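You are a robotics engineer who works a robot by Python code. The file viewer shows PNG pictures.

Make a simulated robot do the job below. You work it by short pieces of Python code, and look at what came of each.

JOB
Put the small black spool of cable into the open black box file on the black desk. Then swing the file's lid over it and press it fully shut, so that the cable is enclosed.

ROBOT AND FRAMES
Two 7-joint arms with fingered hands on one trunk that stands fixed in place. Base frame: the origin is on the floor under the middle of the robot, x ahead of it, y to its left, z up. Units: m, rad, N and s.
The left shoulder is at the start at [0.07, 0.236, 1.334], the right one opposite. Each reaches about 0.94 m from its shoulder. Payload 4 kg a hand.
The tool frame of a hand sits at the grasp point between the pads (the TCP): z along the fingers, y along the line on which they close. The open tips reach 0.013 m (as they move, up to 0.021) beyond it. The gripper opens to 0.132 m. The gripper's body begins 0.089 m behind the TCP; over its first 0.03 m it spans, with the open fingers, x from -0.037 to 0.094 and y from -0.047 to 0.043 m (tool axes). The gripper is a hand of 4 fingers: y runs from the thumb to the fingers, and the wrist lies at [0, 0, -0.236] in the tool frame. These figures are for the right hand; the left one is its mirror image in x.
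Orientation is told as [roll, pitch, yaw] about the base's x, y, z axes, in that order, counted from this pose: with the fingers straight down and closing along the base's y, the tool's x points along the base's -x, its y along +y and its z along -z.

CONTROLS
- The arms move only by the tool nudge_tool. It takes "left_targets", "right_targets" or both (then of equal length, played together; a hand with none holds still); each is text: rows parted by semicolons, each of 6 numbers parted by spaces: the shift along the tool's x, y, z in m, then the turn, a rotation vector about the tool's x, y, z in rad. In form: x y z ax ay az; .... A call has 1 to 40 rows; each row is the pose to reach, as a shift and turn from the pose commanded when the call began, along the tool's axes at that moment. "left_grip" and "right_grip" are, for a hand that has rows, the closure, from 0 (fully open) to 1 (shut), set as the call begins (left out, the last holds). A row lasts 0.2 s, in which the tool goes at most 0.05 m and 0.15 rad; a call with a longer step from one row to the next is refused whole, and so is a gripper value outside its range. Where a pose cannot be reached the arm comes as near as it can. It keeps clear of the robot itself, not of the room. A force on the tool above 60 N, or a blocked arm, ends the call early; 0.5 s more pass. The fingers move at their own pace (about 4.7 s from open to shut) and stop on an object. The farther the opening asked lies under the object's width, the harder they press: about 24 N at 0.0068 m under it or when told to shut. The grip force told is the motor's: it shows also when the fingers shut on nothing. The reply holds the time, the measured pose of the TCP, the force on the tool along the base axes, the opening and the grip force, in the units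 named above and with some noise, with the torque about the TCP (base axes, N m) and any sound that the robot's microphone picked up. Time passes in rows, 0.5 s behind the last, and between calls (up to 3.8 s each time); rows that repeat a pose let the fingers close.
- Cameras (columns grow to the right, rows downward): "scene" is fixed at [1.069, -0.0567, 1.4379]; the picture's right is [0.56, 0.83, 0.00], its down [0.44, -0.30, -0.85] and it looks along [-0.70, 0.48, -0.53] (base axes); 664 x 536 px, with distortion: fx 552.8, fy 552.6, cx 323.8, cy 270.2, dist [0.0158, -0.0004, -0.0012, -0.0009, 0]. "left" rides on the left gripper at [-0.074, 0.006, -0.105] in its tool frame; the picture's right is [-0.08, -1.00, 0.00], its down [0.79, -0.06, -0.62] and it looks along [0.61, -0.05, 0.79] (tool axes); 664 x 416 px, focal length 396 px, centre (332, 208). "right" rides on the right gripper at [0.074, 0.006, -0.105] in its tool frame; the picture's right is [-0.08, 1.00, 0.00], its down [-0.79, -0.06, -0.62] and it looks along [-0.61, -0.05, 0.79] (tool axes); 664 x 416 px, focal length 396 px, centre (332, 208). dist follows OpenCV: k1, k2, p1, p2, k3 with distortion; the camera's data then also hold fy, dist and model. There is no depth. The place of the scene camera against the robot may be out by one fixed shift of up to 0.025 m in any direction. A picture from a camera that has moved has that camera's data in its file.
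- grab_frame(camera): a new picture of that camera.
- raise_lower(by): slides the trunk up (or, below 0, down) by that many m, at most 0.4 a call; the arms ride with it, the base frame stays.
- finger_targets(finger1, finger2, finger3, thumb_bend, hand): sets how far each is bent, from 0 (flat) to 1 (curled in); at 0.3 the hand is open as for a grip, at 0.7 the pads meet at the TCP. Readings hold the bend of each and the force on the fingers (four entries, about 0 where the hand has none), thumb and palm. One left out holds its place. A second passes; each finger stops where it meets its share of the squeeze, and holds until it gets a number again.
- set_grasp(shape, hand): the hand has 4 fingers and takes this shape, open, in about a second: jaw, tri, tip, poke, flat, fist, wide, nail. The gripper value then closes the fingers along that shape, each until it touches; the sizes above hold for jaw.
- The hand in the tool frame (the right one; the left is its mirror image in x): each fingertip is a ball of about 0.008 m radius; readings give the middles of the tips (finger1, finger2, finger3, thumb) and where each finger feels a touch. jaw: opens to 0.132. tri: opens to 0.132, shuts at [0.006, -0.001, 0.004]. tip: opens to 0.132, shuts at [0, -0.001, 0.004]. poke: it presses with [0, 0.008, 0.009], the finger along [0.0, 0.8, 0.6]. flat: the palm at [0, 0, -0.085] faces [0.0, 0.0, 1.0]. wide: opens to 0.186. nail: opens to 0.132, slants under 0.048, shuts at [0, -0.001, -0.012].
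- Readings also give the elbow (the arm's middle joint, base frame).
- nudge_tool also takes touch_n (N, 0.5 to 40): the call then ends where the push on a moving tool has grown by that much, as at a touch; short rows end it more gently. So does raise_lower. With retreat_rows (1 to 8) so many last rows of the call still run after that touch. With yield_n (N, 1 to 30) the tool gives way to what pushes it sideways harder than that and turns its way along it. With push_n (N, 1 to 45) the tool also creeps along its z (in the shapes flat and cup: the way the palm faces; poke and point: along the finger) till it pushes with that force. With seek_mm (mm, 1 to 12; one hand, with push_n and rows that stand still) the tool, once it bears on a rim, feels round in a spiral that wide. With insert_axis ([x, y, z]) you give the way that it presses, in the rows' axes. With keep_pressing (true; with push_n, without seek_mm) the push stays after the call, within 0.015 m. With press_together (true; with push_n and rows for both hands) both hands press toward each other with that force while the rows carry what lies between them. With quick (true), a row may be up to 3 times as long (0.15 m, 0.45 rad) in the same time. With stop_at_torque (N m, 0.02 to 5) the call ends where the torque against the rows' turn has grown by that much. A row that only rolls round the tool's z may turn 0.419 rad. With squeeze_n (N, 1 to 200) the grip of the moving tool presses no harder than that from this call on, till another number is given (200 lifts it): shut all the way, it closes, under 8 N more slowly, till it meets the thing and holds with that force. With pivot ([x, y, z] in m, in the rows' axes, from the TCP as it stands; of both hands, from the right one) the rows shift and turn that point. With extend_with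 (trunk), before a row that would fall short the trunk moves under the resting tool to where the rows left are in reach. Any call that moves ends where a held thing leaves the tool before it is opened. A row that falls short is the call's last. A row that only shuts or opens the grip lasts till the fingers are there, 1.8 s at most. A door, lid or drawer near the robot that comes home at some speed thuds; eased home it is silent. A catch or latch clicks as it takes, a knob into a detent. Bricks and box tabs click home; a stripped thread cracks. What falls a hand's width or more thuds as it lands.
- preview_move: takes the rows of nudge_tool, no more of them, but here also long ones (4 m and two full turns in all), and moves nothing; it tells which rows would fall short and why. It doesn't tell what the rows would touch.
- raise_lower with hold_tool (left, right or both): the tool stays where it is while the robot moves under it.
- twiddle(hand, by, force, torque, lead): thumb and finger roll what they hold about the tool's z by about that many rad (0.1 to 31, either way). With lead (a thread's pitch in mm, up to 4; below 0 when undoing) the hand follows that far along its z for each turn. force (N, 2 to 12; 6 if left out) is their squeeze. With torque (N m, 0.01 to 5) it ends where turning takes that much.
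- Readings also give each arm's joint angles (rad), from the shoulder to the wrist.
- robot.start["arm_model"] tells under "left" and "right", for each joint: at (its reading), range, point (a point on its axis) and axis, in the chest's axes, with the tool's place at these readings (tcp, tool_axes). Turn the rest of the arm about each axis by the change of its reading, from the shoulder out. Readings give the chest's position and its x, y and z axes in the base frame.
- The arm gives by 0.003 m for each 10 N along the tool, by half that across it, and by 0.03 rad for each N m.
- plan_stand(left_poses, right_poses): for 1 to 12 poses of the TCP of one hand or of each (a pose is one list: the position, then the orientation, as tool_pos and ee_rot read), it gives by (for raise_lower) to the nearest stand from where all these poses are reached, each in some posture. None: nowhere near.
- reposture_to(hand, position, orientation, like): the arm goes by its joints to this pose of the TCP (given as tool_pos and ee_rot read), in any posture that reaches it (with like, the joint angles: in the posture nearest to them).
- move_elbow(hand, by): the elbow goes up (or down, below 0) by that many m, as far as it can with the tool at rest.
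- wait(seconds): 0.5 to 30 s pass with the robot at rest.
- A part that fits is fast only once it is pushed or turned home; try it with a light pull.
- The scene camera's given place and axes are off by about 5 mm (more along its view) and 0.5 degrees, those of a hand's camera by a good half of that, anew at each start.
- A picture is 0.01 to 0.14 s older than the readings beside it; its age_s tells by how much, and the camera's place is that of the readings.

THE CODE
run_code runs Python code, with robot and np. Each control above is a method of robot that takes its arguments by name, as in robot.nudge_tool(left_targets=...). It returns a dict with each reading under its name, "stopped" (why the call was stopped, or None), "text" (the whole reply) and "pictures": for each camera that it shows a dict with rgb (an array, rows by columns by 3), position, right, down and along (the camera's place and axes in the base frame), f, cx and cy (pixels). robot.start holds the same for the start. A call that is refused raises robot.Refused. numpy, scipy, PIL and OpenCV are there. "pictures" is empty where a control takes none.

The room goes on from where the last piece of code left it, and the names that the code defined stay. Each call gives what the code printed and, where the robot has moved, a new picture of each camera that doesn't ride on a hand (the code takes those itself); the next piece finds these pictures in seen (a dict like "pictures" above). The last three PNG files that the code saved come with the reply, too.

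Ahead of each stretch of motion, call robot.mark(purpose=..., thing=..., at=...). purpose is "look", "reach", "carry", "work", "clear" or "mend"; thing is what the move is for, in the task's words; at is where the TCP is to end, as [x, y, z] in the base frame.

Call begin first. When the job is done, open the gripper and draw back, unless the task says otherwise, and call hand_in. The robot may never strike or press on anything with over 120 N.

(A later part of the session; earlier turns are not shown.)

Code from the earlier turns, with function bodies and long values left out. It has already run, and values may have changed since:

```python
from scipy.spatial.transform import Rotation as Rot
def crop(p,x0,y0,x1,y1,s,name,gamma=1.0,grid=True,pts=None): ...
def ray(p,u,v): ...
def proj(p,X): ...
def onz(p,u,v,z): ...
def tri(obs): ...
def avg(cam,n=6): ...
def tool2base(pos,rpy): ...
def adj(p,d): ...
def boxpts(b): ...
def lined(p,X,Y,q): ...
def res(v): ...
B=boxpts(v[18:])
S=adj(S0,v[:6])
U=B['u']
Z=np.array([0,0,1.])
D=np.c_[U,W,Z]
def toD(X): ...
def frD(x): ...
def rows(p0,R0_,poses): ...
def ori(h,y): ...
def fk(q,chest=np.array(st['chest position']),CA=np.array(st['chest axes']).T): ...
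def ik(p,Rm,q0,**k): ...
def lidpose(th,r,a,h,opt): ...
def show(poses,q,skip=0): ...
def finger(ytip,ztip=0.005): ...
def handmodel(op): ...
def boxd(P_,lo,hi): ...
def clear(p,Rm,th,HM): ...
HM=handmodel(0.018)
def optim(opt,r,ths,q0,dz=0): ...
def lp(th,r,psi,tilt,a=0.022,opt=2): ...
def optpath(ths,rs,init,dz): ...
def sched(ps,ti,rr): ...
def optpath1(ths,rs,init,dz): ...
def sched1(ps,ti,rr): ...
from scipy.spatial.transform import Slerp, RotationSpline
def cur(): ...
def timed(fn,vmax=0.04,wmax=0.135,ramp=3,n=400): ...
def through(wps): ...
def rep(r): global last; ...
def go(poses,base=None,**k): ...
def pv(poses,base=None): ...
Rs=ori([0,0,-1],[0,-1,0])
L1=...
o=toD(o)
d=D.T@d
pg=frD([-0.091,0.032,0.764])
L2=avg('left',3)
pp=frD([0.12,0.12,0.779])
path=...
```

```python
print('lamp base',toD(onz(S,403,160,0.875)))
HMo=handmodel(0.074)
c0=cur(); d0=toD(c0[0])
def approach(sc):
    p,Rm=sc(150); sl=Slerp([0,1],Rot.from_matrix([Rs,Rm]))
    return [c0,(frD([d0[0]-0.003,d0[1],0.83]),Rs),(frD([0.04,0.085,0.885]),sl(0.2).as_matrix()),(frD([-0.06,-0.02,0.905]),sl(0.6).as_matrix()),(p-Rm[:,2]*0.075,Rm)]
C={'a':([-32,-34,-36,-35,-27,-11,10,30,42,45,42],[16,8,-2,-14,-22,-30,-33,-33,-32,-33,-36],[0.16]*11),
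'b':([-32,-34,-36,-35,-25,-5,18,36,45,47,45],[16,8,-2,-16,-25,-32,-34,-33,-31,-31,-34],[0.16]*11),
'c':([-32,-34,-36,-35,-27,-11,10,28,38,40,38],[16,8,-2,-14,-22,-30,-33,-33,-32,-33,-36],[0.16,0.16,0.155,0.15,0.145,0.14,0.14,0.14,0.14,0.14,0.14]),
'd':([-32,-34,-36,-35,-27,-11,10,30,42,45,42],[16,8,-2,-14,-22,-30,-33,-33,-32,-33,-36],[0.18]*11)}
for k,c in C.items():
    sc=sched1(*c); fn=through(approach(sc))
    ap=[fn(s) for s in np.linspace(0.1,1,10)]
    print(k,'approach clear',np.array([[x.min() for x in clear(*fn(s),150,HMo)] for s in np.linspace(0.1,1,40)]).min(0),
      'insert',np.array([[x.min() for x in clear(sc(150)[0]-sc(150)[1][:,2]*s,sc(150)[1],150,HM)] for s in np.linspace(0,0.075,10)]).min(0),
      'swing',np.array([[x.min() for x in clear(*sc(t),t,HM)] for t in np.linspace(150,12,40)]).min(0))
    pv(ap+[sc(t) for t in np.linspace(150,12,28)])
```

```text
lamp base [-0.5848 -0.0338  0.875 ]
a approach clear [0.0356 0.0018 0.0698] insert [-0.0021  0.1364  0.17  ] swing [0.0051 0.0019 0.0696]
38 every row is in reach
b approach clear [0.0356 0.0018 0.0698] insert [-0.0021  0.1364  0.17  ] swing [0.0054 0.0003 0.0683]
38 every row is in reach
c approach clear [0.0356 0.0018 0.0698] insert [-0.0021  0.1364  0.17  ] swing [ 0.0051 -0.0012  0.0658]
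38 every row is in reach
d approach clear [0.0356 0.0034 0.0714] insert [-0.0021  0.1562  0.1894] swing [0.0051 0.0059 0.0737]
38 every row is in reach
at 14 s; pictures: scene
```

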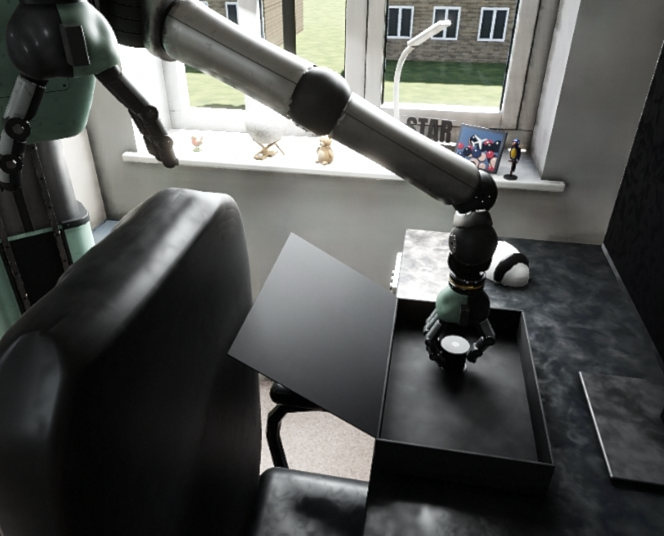

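```python
for k in 'ad':
    sc=sched1(*C[k]); fn=through(approach(sc))
    ap=[fn(s) for s in np.linspace(0.15,1,6)]
    pe,Re=sc(12)
    for hp,yp,ab in [([0.45,0.6,-0.66],[0.3,0.6,0.7],(0.14,0.2)),([0.3,0.55,-0.78],[0.3,0.7,0.6],(0.17,0.21)),([0.3,0.55,-0.78],[0.9,0.1,0.4],(0.17,0.21))]:
        Rp=ori(hp,yp)
        tail=[(pe-U*0.045-Z*0.012,Re),(pe-U*0.04+Z*0.03,Re),(frD([*ab,0.86]),Rp),(frD([*ab,0.80]),Rp)]
        print(k,hp,yp,ab); pv(ap+[sc(t) for t in np.linspace(150,12,28)]+tail)
```

```text
a [0.45, 0.6, -0.66] [0.3, 0.6, 0.7] (0.14, 0.2)
38 left hand would fall short: row 37, 38 (row 37: joint 1, 3 at its end (1 is at the shoulder); short by 0.099 m and 0.297 rad; another posture of the arm reaches the last pose; with extend_with the robot looks for a place from which the rows are in reach)
a [0.3, 0.55, -0.78] [0.3, 0.7, 0.6] (0.17, 0.21)
38 left hand would fall short: row 37, 38 (row 37: joint 1, 3 at its end (1 is at the shoulder); short by 0.134 m and 0.471 rad; another posture of the arm reaches the last pose; with extend_with the robot looks for a place from which the rows are in reach)
a [0.3, 0.55, -0.78] [0.9, 0.1, 0.4] (0.17, 0.21)
38 left hand would fall short: row 37, 38 (row 37: joint 1, 3 at its end (1 is at the shoulder); short by 0.136 m and 0.506 rad; another posture of the arm reaches the last pose; with extend_with the robot looks for a place from which the rows are in reach)
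d [0.45, 0.6, -0.66] [0.3, 0.6, 0.7] (0.14, 0.2)
38 left hand would fall short: row 37, 38 (row 37: joint 1, 3 at its end (1 is at the shoulder); short by 0.109 m and 0.332 rad; another posture of the arm reaches the last pose; with extend_with the robot looks for a place from which the rows are in reach)
d [0.3, 0.55, -0.78] [0.3, 0.7, 0.6] (0.17, 0.21)
38 left hand would fall short: row 37, 38 (row 37: joint 1, 3 at its end (1 is at the shoulder); short by 0.143 m and 0.506 rad; another posture of the arm reaches the last pose; with extend_with the robot looks for a place from which the rows are in reach)
d [0.3, 0.55, -0.78] [0.9, 0.1, 0.4] (0.17, 0.21)
38 left hand would fall short: row 37, 38 (row 37: joint 1, 3 at its end (1 is at the shoulder); short by 0.147 m and 0.559 rad; another posture of the arm reaches the last pose; with extend_with the robot looks for a place from which the rows are in reach)
at 14 s; pictures: scene
```

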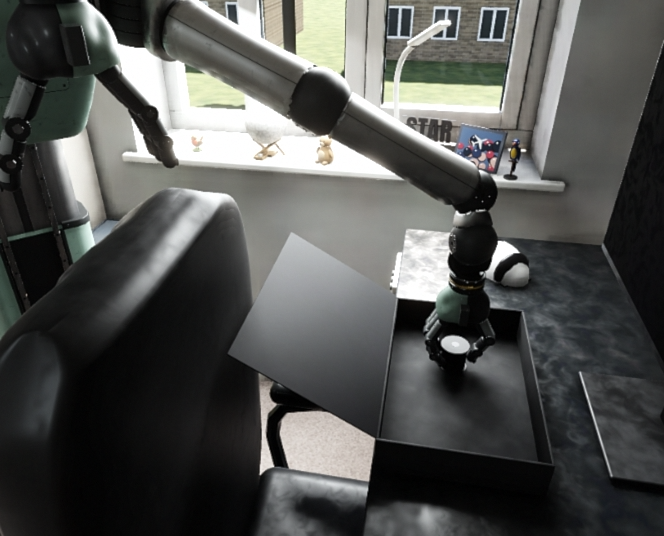

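```python
sc=sched1(*C['d'])
path=timed(through(approach(sc)),vmax=0.04)
if pv(path):
    robot.mark(purpose='clear',thing='spool of cable',at=frD([d0[0],d0[1],0.83]).tolist())
    r=robot.nudge_tool(left_targets='0 0 0 0 0 0',left_grip=0.45,squeeze_n=200); last=r
    print(r['left_grip_width'],r['left_finger forces'])
    if r['left_grip_width']>0.064:
        robot.mark(purpose='reach',thing="box file's lid",at=sc(150)[0].tolist())
        go(path,base=c0)
    L4=avg('left',3); crop(L4,0,0,664,416,2,'a.png',0.7,pts=[proj(L4,frD([0,r_*np.cos(2.612),0.7973+r_*np.sin(2.612)])) for r_ in np.linspace(0,0.253,12)])
```

```text
15 every row is in reach
0.0718 [0.0, 0.0, 0.0, 0.0, 0.1, 0.1]
stopped None t 20.1 desk pos [-0.0424 -0.1812  0.9248] h [ 0.8129  0.2996 -0.4994] y [-0.2381 -0.6117 -0.7544]
time: 20.1
left_tool_pos: [0.2172, 0.484, 0.9248]
left_ee_rot: [-0.986, 0.44, 1.413]
left_force: [-0.2, 0.2, -0.7]
left_torque: [-0.01, 0.0, 0.02]
left_grip_width: 0.0719
left_grip_force: 0.0
left_shape: jaw
left_bend: [0.48, 0.48, 0.48, 0.48]
left_finger forces: [0.1, 0.0, 0.1, 0.0, 0.0, 0.0]
left_fingertips: [[-0.0233, 0.0437, 0.0059], [0.0002, 0.0445, 0.0042], [0.0224, 0.0436, 0.0045], [0.0002, -0.045, 0.0036]]
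left_joint angles: [2.297, 1.424, 1.941, 1.855, 1.44, 0.3, -1.435]
left_elbow: [0.095, 0.5858, 1.3386]
right_tool_pos: [0.4842, 0.0405, 1.2331]
right_force: [-0.3, 0.5, -0.3]
left joints allow a turn about the tool's z of: [1.571, -4.363]
trunk travel left (down, up): [-0.813, 0.127]
chest position: [0.0032, 0.0033, 1.3335]
chest axes: [[1.0, 0.0, -0.002], [0.0, 1.0, -0.0023], [0.002, 0.0023, 1.0]]
at 20 s; pictures: scene, a.png
```

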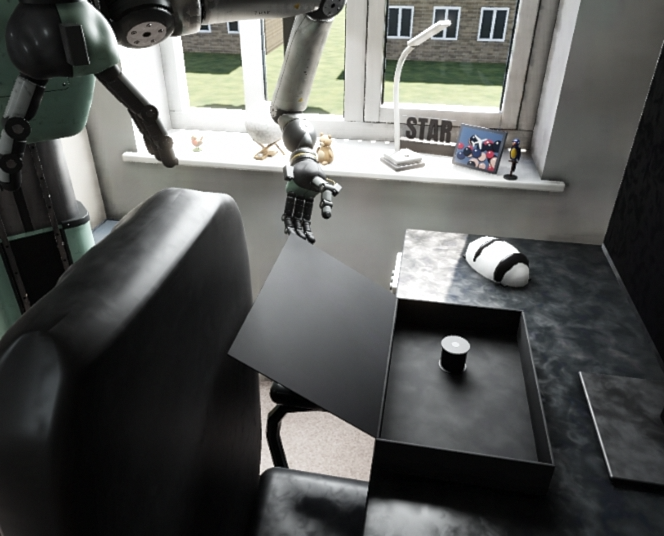

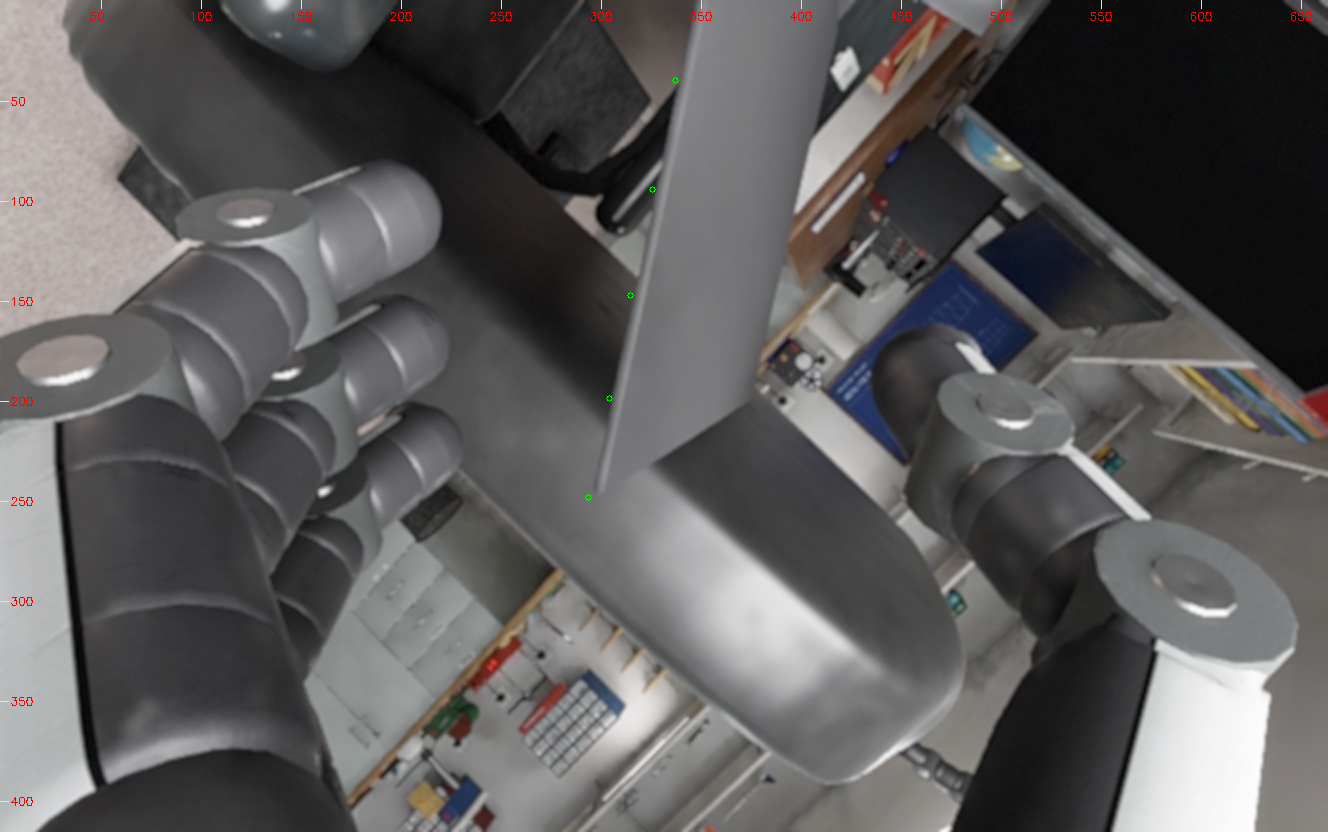

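```python
p1=sc(149)
go(timed(through([cur(),p1]),vmax=0.02),left_grip=0.87)
L5=avg('left',3); crop(L5,0,0,664,416,2,'a.png',0.7)
```

```text
stopped None t 21.8 desk pos [ 0.0141 -0.1587  0.8951] h [ 0.8156  0.309  -0.4892] y [-0.223  -0.6123 -0.7585]
time: 21.8
left_tool_pos: [0.2731, 0.4599, 0.8951]
left_ee_rot: [-0.998, 0.445, 1.418]
left_force: [0.4, -0.2, 0.0]
left_torque: [0.0, -0.01, 0.01]
left_grip_width: 0.0194
left_grip_force: 0.1
left_shape: jaw
left_bend: [0.66, 0.66, 0.66, 0.65]
left_finger forces: [0.0, 0.0, 0.1, 0.1, 0.1, 0.0]
left_fingertips: [[-0.0228, 0.0146, 0.0041], [-0.0001, 0.0153, 0.0042], [0.0229, 0.0151, 0.0044], [-0.0004, -0.0149, 0.0014]]
left_joint angles: [2.386, 1.475, 2.093, 1.88, 1.199, 0.244, -1.478]
left_elbow: [0.0846, 0.5849, 1.3296]
right_tool_pos: [0.4843, 0.0405, 1.2331]
right_force: [-0.7, -0.2, -0.9]
left joints allow a turn about the tool's z of: [1.396, -4.363]
trunk travel left (down, up): [-0.813, 0.127]
chest position: [0.0034, 0.0033, 1.3335]
chest axes: [[1.0, 0.0, -0.0022], [0.0, 1.0, -0.0023], [0.0022, 0.0023, 1.0]]
at 22 s; pictures: scene, a.png
```

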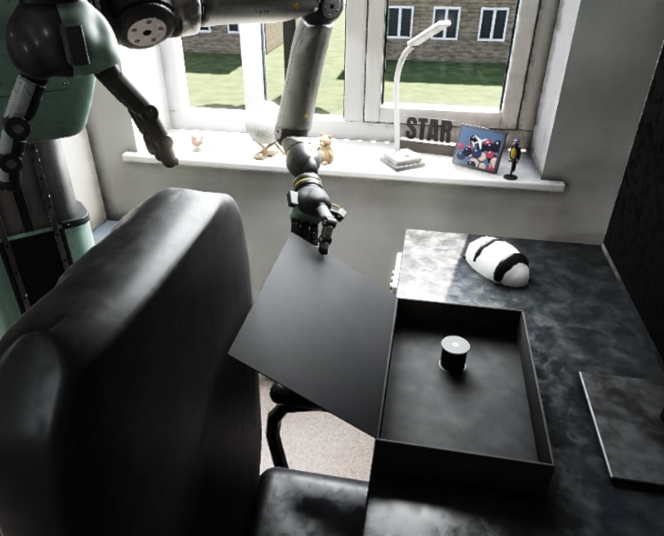

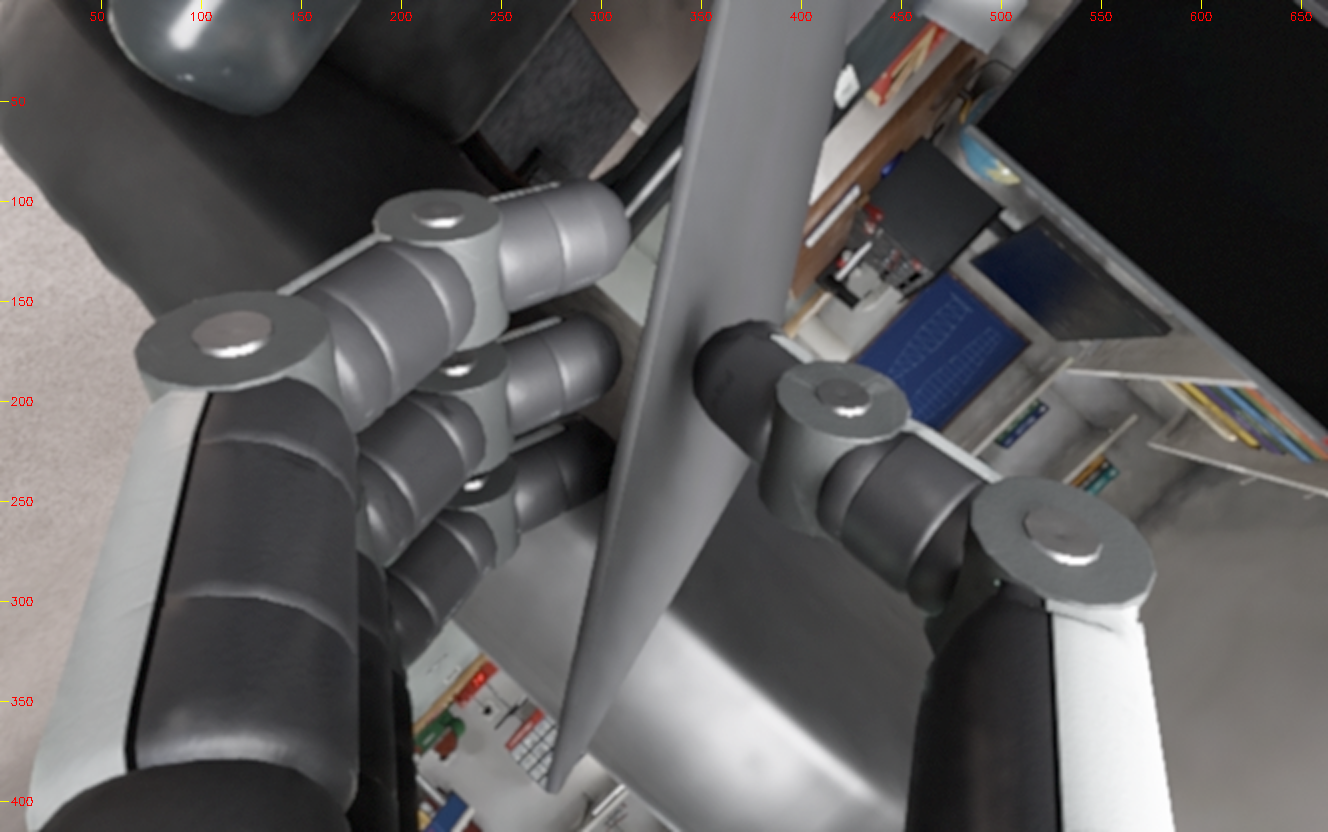

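```python
def sc2(th):
    p,Rm=sc(th); k=np.clip((149-th)/40,0,1)
    return p+k*(Rm[:,2]*0.005+U*0.002),Rm
def arc(t0,t1): return timed(lambda s:sc2(t0+(t1-t0)*s),vmax=0.018,wmax=0.11,n=100)
if pv([sc2(t) for t in np.linspace(147,14,34)]):
    robot.mark(purpose='work',thing="box file's lid: swing it over",at=sc2(14)[0].tolist())
    r=go(arc(149,112))
    L6=avg('left',3); crop(L6,0,0,664,416,2,'a.png',0.7)
    S6=avg('scene',3); crop(S6,210,130,580,520,3,'b.png',0.55,pts=[proj(S,B[k]) for k in 'ABCD'])
```

```text
34 every row is in reach
stopped None t 24.0 desk pos [ 0.0205 -0.0714  0.9632] h [ 0.8112  0.2264 -0.5392] y [ 0.0062 -0.9253 -0.3793]
time: 24.0
left_tool_pos: [0.3394, 0.5171, 0.9632]
left_ee_rot: [-0.613, 0.851, 1.876]
left_force: [0.7, -0.5, -0.6]
left_torque: [0.01, -0.02, -0.02]
left_grip_width: 0.0165
left_grip_force: 0.0
left_shape: jaw
left_bend: [0.65, 0.65, 0.65, 0.65]
left_finger forces: [0.0, 0.1, 0.2, 0.0, 0.1, 0.1]
left_fingertips: [[-0.0233, 0.016, 0.0047], [0.0002, 0.017, 0.0051], [0.0229, 0.0162, 0.0054], [0.0002, -0.0182, 0.0045]]
left_joint angles: [2.48, 1.182, 2.056, 1.827, 1.197, 0.297, -0.602]
left_elbow: [0.1464, 0.5658, 1.4103]
right_tool_pos: [0.4844, 0.0404, 1.233]
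right_force: [-0.2, 0.1, 0.0]
left joints allow a turn about the tool's z of: [2.443, -3.665]
trunk travel left (down, up): [-0.813, 0.127]
chest position: [0.0032, 0.0032, 1.334]
chest axes: [[1.0, 0.0, -0.0025], [0.0, 1.0, -0.0023], [0.0025, 0.0023, 1.0]]
at 24 s; pictures: scene, a.png, b.png
```

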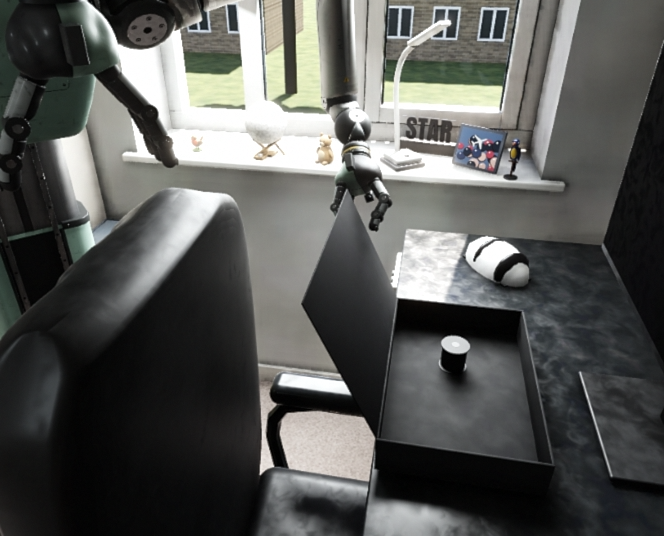

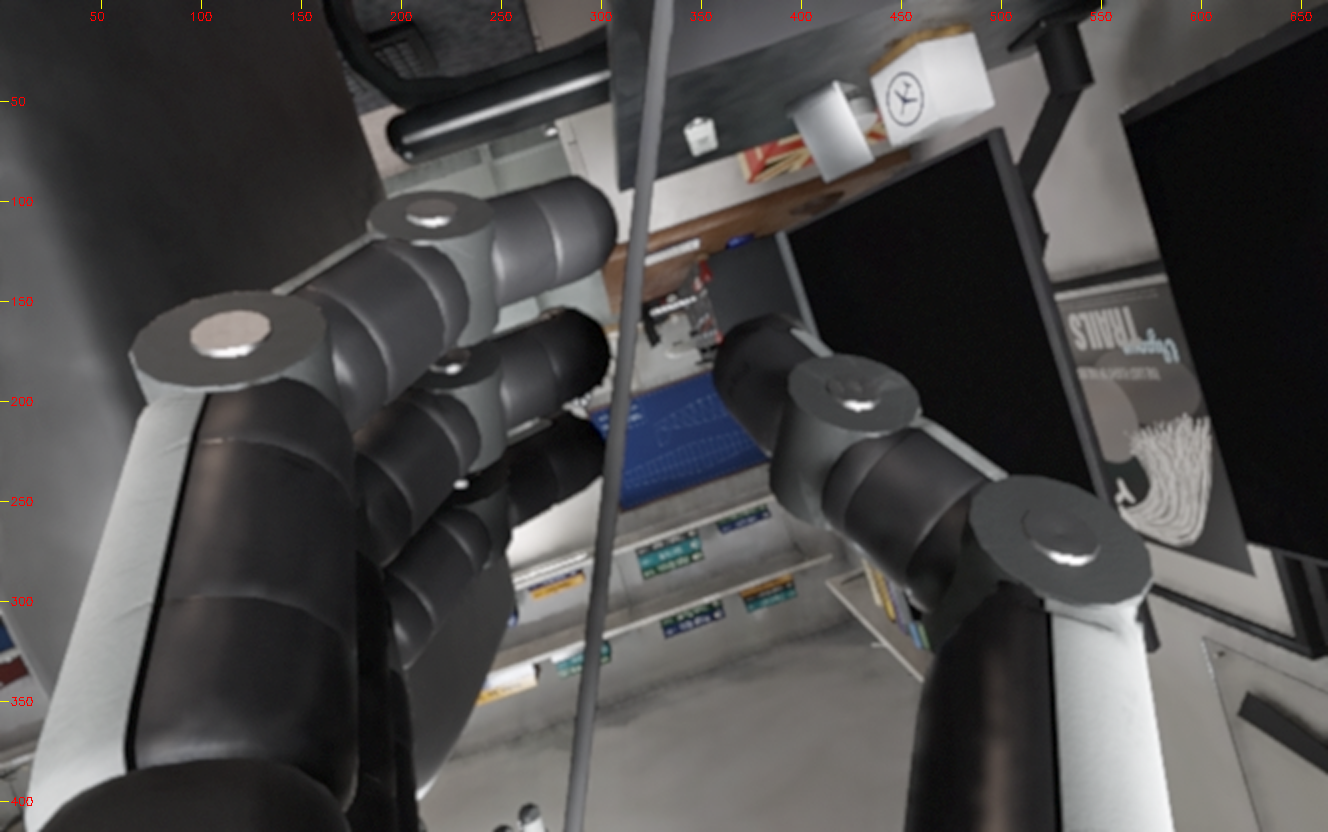

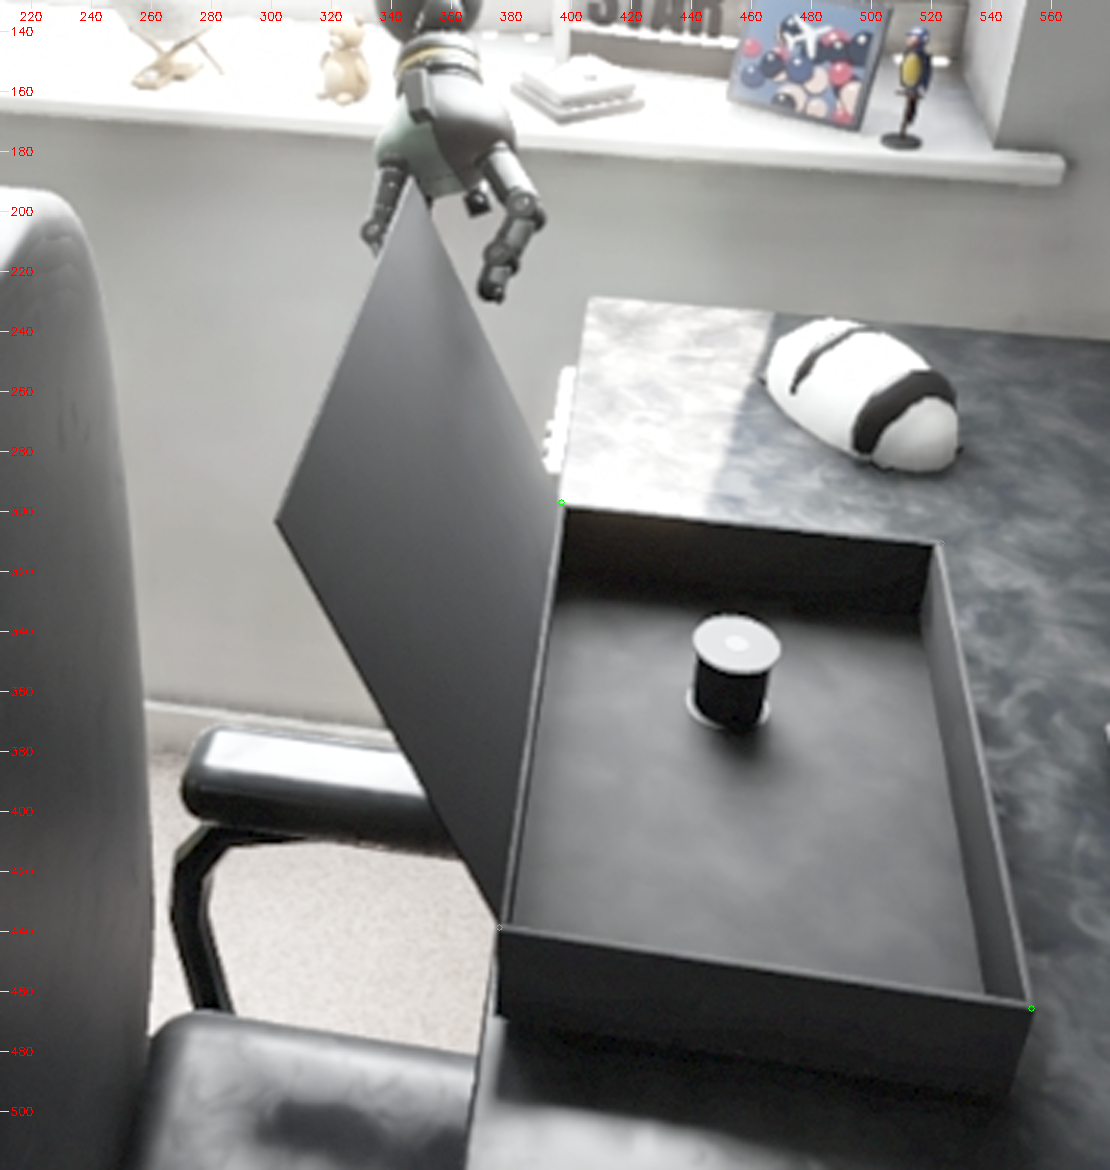

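```python
path=arc(112,16)
if pv(path):
    r=go(path)
    L7=avg('left',3); crop(L7,0,0,664,416,2,'a.png',0.7)
    S7=avg('scene',3); crop(S7,340,200,600,520,4,'b.png',0.55,pts=[proj(S,B[k]) for k in 'ABCD'])
    p,Rm=cur(); print([toD(p+Rm@np.array(t)) for t in last['left_fingertips']])
```

```text
24 every row is in reach
stopped None t 29.8 desk pos [0.0219 0.1722 0.8529] h [ 0.5895  0.7195 -0.3672] y [0.3903 0.1443 0.9093]
time: 29.8
left_tool_pos: [0.5127, 0.6883, 0.8529]
left_ee_rot: [1.187, 0.197, -1.551]
left_force: [0.4, 0.9, -0.5]
left_torque: [0.0, -0.01, -0.01]
left_grip_width: 0.0175
left_grip_force: 0.1
left_shape: jaw
left_bend: [0.65, 0.65, 0.65, 0.65]
left_finger forces: [0.0, 0.0, 0.1, 0.0, 0.7, 0.0]
left_fingertips: [[-0.0233, 0.016, 0.0047], [0.0002, 0.017, 0.0051], [0.0229, 0.0162, 0.0054], [-0.0004, -0.0181, 0.0024]]
left_touch: [-, -, -, [0.0004, -0.0208, -0.0209]]
left_joint angles: [2.964, 1.927, 2.478, 1.134, 0.52, 0.225, 1.251]
left_elbow: [0.0695, 0.5556, 1.1952]
right_tool_pos: [0.4845, 0.0405, 1.233]
right_force: [0.8, -0.4, 0.4]
left joints allow a turn about the tool's z of: [4.189, -1.745]
trunk travel left (down, up): [-0.813, 0.127]
chest position: [0.0034, 0.0035, 1.3339]
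chest axes: [[1.0, 0.0, -0.0027], [0.0, 1.0, -0.0025], [0.0027, 0.0025, 1.0]]
[array([0.0474, 0.1621, 0.8612]), array([0.0314, 0.1785, 0.8665]), array([0.0153, 0.194 , 0.8701]), array([0.0166, 0.1711, 0.8355])]
at 30 s; pictures: scene, a.png, b.png
```

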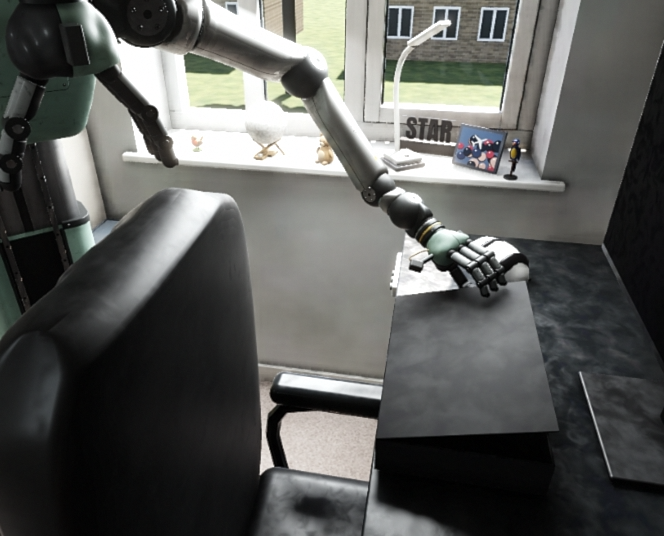

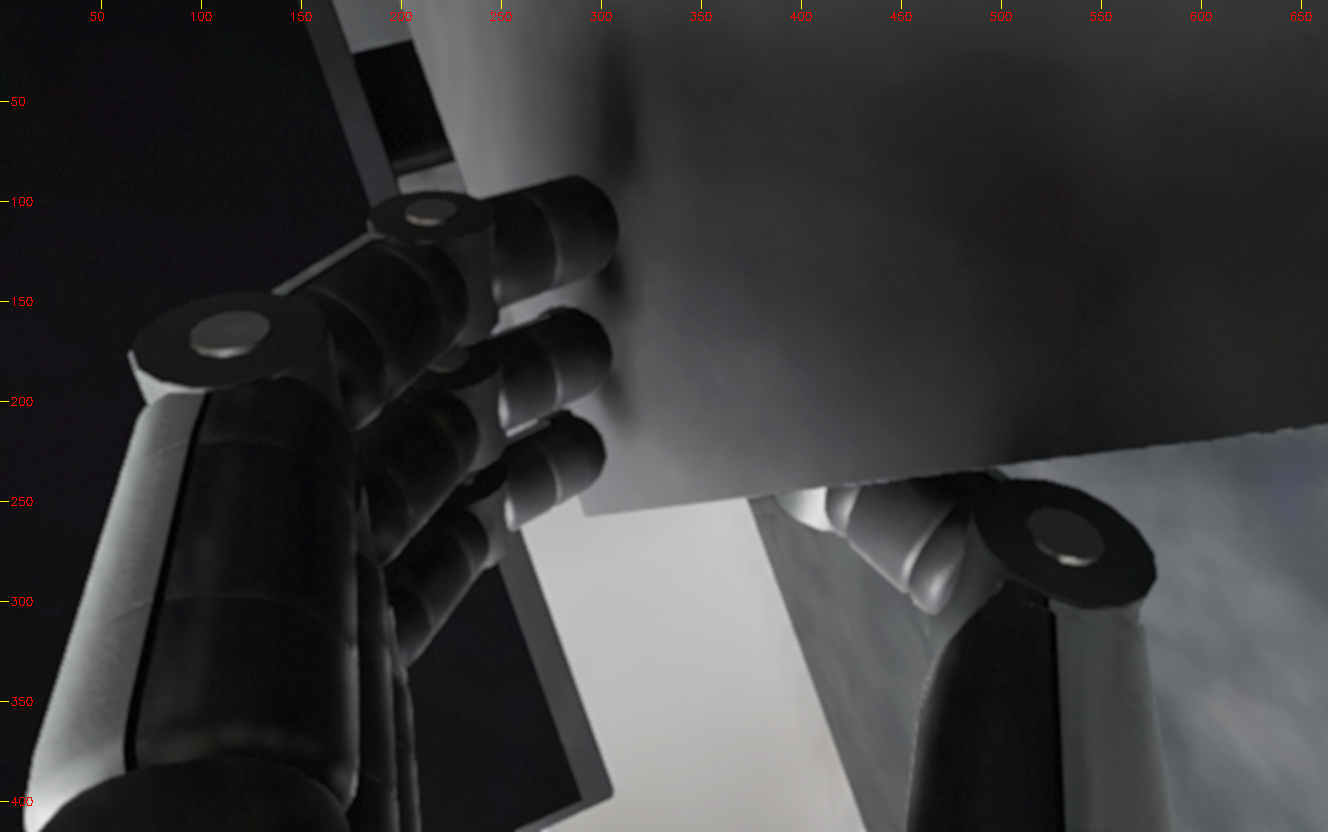

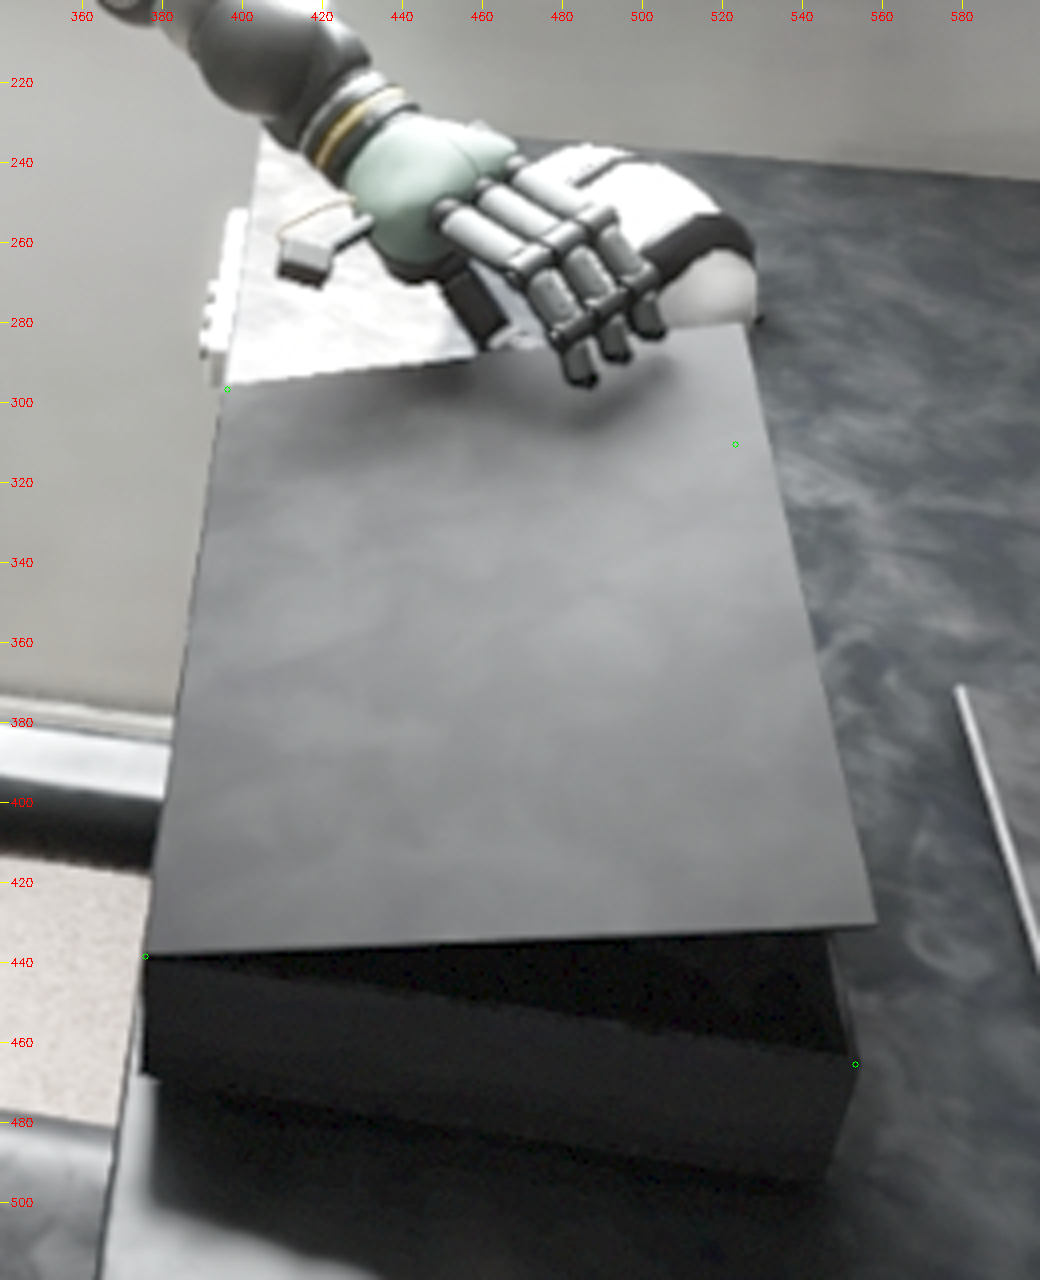

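```python
p,Rm=cur()
wps=[(p,Rm)]+[(p+U*da+Z*dz,Rm) for da,dz in [(-0.005,-0.013),(-0.0165,-0.0225),(-0.0225,-0.026),(-0.029,-0.030),(-0.038,-0.031)]]
path=timed(through(wps),vmax=0.005,ramp=2)
if pv(path):
    robot.mark(purpose='work',thing="box file's lid: ease it down",at=wps[-1][0].tolist())
    r=go(path)
    L8=avg('left',3); crop(L8,0,0,664,416,2,'a.png',0.6)
    S8=avg('scene',4); crop(S8,340,200,600,520,4,'b.png',0.5,pts=[proj(S,B[k]) for k in 'ABCD'])
    p,Rm=cur(); print([toD(p+Rm@np.array(t)) for t in last['left_fingertips']])
```

```text
12 every row is in reach
stopped None t 32.6 desk pos [-0.0161  0.1703  0.8227] h [ 0.5895  0.7195 -0.3672] y [0.3903 0.1443 0.9093]
time: 32.6
left_tool_pos: [0.4844, 0.7138, 0.8227]
left_ee_rot: [1.187, 0.197, -1.551]
left_force: [0.3, 0.3, 0.2]
left_torque: [0.03, -0.03, -0.05]
left_grip_width: 0.0184
left_grip_force: 0.2
left_shape: jaw
left_bend: [0.65, 0.65, 0.65, 0.64]
left_finger forces: [0.0, 0.0, 0.0, 0.0, 0.0, 0.1]
left_fingertips: [[-0.0233, 0.016, 0.0047], [0.0002, 0.017, 0.0051], [0.0229, 0.0162, 0.0054], [0.0, -0.0187, 0.0022]]
left_joint angles: [2.965, 2.03, 2.527, 0.951, 0.51, 0.379, 1.229]
left_elbow: [0.0664, 0.5397, 1.1616]
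right_tool_pos: [0.4844, 0.0405, 1.2331]
right_force: [0.6, 1.3, 0.2]
left joints allow a turn about the tool's z of: [4.189, -1.745]
trunk travel left (down, up): [-0.813, 0.127]
chest position: [0.0031, 0.0034, 1.3339]
chest axes: [[1.0, 0.0, -0.0025], [0.0, 1.0, -0.0025], [0.0025, 0.0025, 1.0]]
heard: thud
[array([0.0094, 0.1601, 0.831 ]), array([-0.0066,  0.1765,  0.8363]), array([-0.0228,  0.192 ,  0.8399]), array([-0.0221,  0.1691,  0.8049])]
at 33 s; pictures: scene, a.png, b.png
```

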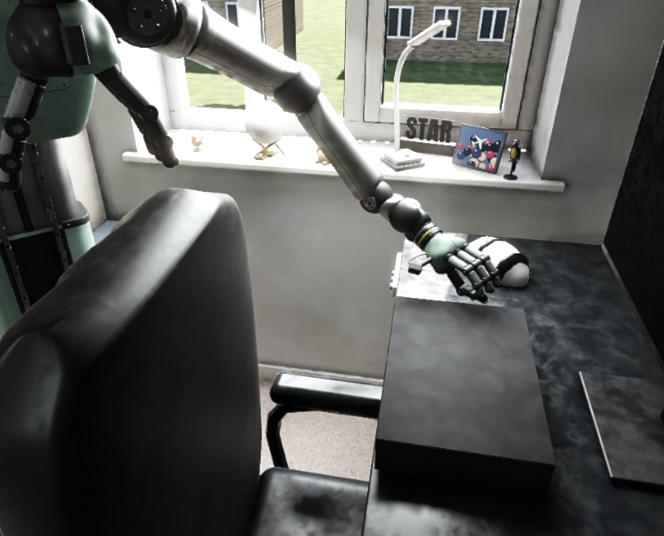

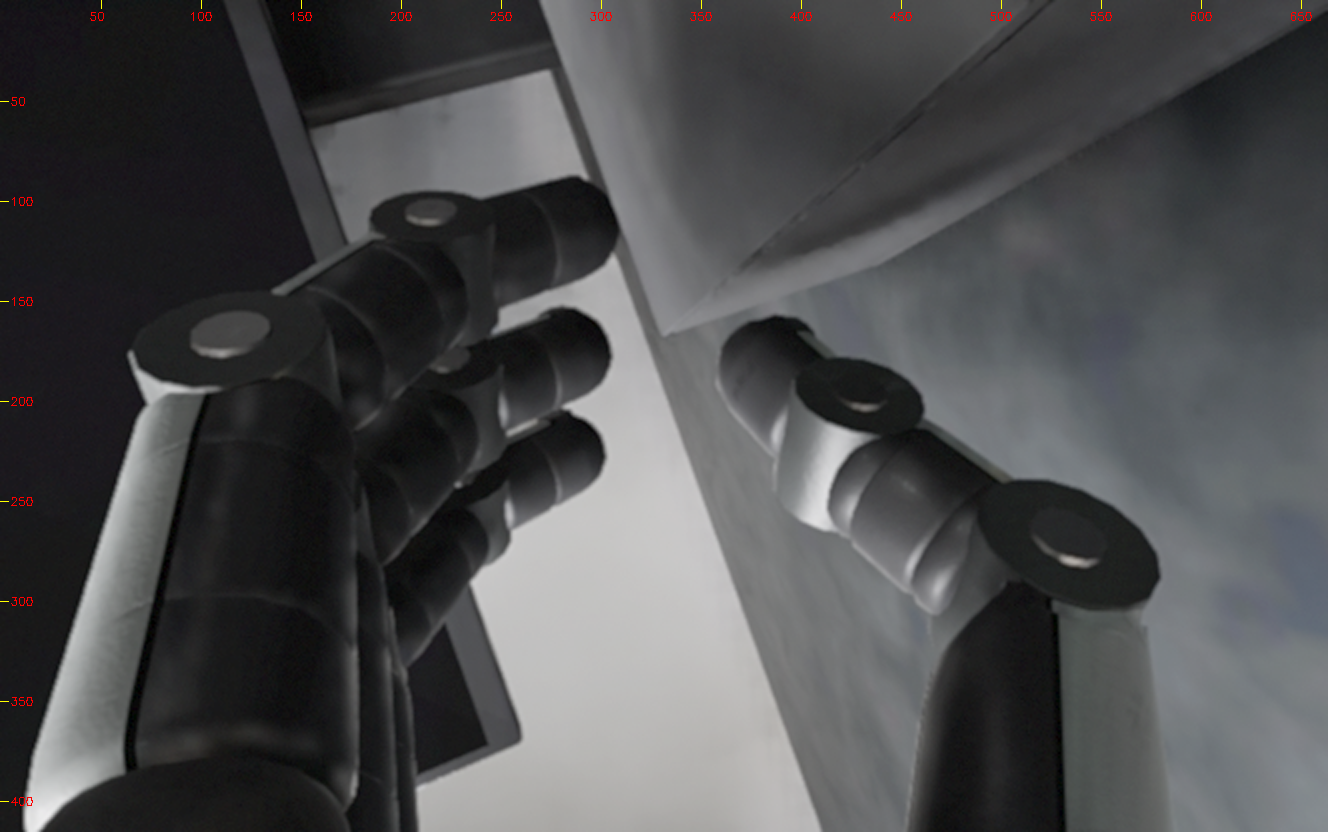

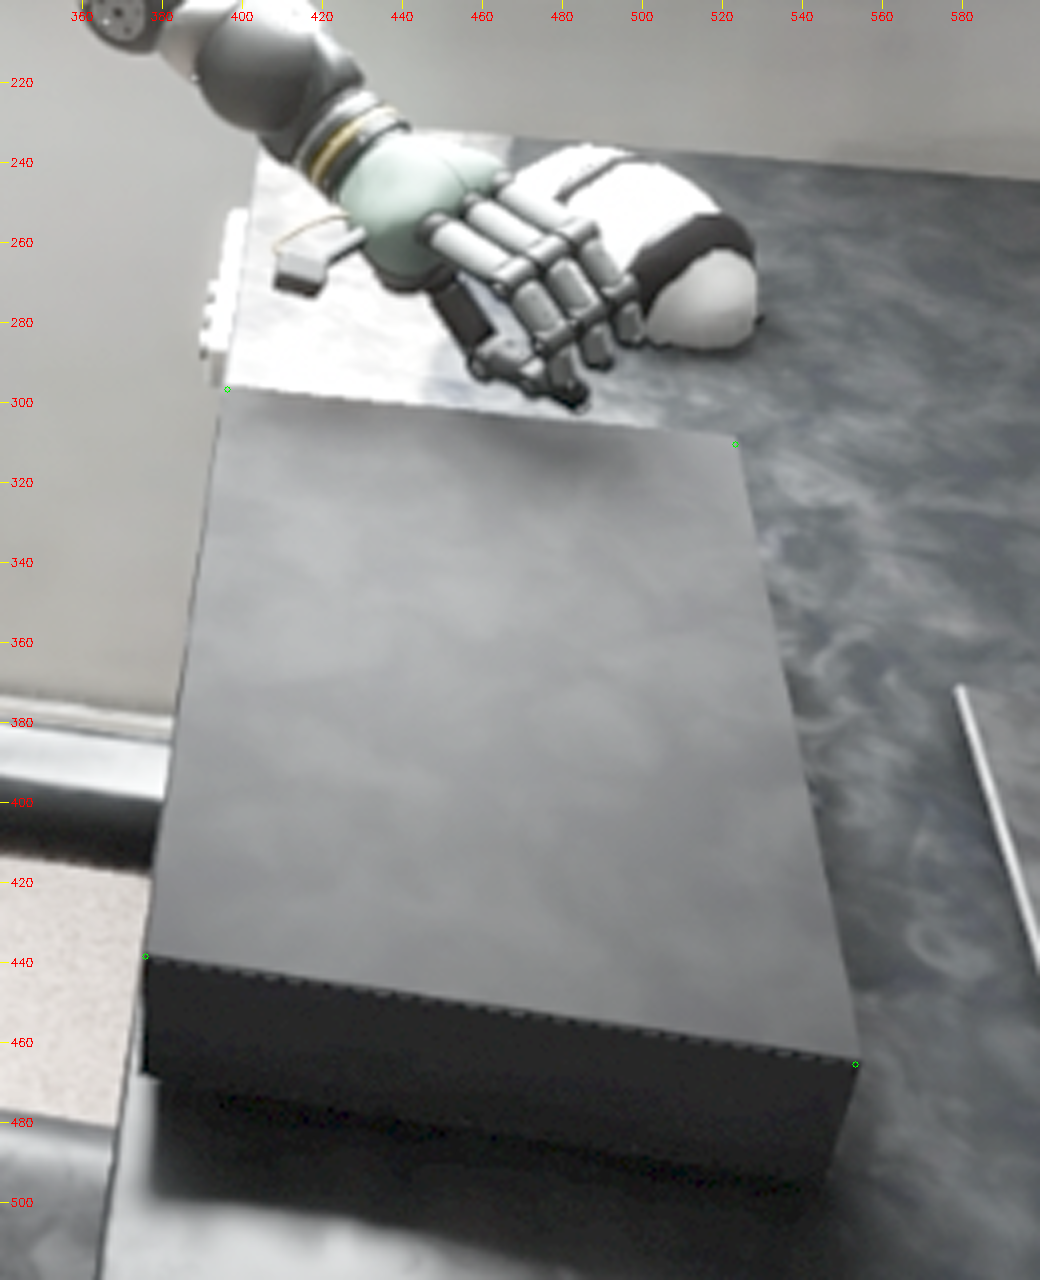

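```python
c0=cur(); d0=toD(c0[0]); HMc=handmodel(0.0)
def presspose(h,roll,ab):
    Rp=ori(h,[0,0,1])@Rot.from_rotvec([0,0,np.radians(roll)]).as_matrix()
    low=(HMc[:,:3]@Rp.T)[:,2]-HMc[:,3]
    return frD([*ab,0.800-low.min()]),Rp,HMc[low.argmin(),:3]
for h in ([0.6,0.72,-0.37],[0.65,0.6,-0.47],[0.6,0.55,-0.58],[0.5,0.5,-0.7],[0.8,0.5,-0.35]):
    for ab in [(0.04,0.17),(0.04,0.21),(0.08,0.19)]:
        pp_,Rp,lw=presspose(h,0,ab)
        t=robot.preview_move(left_targets=rows(*c0,[(c0[0]+Z*0.03,c0[1]),(pp_+Z*0.02,Rp),(pp_-Z*0.008,Rp)]))['text'].split('\n')[0]
        print(h,ab,toD(pp_)[2].round(3),lw,t[:230])
```

```text
[0.6, 0.72, -0.37] (0.04, 0.17) 0.837 [ 0.     -0.0429 -0.0386] left hand would fall short: row 3 (row 3: joint 1, 3 at its end (1 is at the shoulder); short by 0.02 m and 0.0 rad; another posture of the arm reaches the last pose; with extend_with the robot looks for a place from which the row
[0.6, 0.72, -0.37] (0.04, 0.21) 0.837 [ 0.     -0.0429 -0.0386] left hand would fall short: row 2, 3 (row 2: joint 1, 3 at its end (1 is at the shoulder); short by 0.043 m and 0.122 rad; another posture of the arm reaches the last pose; with extend_with the robot looks for a place from which t
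[0.6, 0.72, -0.37] (0.08, 0.19) 0.837 [ 0.     -0.0429 -0.0386] left hand would fall short: row 2, 3 (row 2: joint 1, 3 at its end (1 is at the shoulder); short by 0.054 m and 0.122 rad; another posture of the arm reaches the last pose; with extend_with the robot looks for a place from which t
[0.65, 0.6, -0.47] (0.04, 0.17) 0.832 [ 0.     -0.0293 -0.0074] left hand would fall short: row 2, 3 (row 2: joint 1, 3 at its end (1 is at the shoulder); short by 0.014 m and 0.052 rad; another posture of the arm reaches the last pose; with extend_with the robot looks for a place from which t
[0.65, 0.6, -0.47] (0.04, 0.21) 0.832 [ 0.     -0.0293 -0.0074] left hand would fall short: row 2, 3 (row 2: joint 1, 3 at its end (1 is at the shoulder); short by 0.047 m and 0.157 rad; another posture of the arm reaches the last pose; with extend_with the robot looks for a place from which t
[0.65, 0.6, -0.47] (0.08, 0.19) 0.832 [ 0.     -0.0293 -0.0074] left hand would fall short: row 2, 3 (row 2: joint 1, 3 at its end (1 is at the shoulder); short by 0.062 m and 0.157 rad; another posture of the arm reaches the last pose; with extend_with the robot looks for a place from which t
[0.6, 0.55, -0.58] (0.04, 0.17) 0.829 [ 0.     -0.0293 -0.0074] left hand would fall short: row 2, 3 (row 2: joint 1, 3 at its end (1 is at the shoulder); short by 0.016 m and 0.087 rad; another posture of the arm reaches the last pose; with extend_with the robot looks for a place from which t
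[0.6, 0.55, -0.58] (0.04, 0.21) 0.829 [ 0.     -0.0293 -0.0074] left hand would fall short: row 2, 3 (row 2: joint 1, 3 at its end (1 is at the shoulder); short by 0.047 m and 0.209 rad; another posture of the arm reaches the last pose; with extend_with the robot looks for a place from which t
[0.6, 0.55, -0.58] (0.08, 0.19) 0.829 [ 0.     -0.0293 -0.0074] left hand would fall short: row 2, 3 (row 2: joint 1, 3 at its end (1 is at the shoulder); short by 0.061 m and 0.192 rad; another posture of the arm reaches the last pose; with extend_with the robot looks for a place from which t
[0.5, 0.5, -0.7] (0.04, 0.17) 0.825 [ 0.     -0.0293 -0.0074] left hand would fall short: row 2, 3 (row 2: joint 1, 3 at its end (1 is at the shoulder); short by 0.022 m and 0.157 rad; another posture of the arm reaches the last pose; with extend_with the robot looks for a place from which t
[0.5, 0.5, -0.7] (0.04, 0.21) 0.825 [ 0.     -0.0293 -0.0074] left hand would fall short: row 2, 3 (row 2: joint 1, 3 at its end (1 is at the shoulder); short by 0.046 m and 0.279 rad; another posture of the arm reaches the last pose; with extend_with the robot looks for a place from which t
[0.5, 0.5, -0.7] (0.08, 0.19) 0.825 [ 0.     -0.0293 -0.0074] left hand would fall short: row 2, 3 (row 2: joint 1, 3 at its end (1 is at the shoulder); short by 0.062 m and 0.262 rad; another posture of the arm reaches the last pose; with extend_with the robot looks for a place from which t
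[0.8, 0.5, -0.35] (0.04, 0.17) 0.838 [ 0.     -0.0429 -0.0386] left hand would fall short: row 2, 3 (row 2: joint 1, 3 at its end (1 is at the shoulder); short by 0.033 m and 0.192 rad; another posture of the arm reaches the last pose; with extend_with the robot looks for a place from which t
[0.8, 0.5, -0.35] (0.04, 0.21) 0.838 [ 0.     -0.0429 -0.0386] left hand would fall short: row 2, 3 (row 2: joint 1, 3 at its end (1 is at the shoulder); short by 0.054 m and 0.244 rad; the last pose is in reach with the trunk moved by -0.15 m; with extend_with the robot looks for a place fro
[0.8, 0.5, -0.35] (0.08, 0.19) 0.838 [ 0.     -0.0429 -0.0386] left hand would fall short: row 2, 3 (row 2: joint 1, 3 at its end (1 is at the shoulder); short by 0.073 m and 0.227 rad; another posture of the arm reaches the last pose; with extend_with the robot looks for a place from which t
at 33 s; pictures: scene
```

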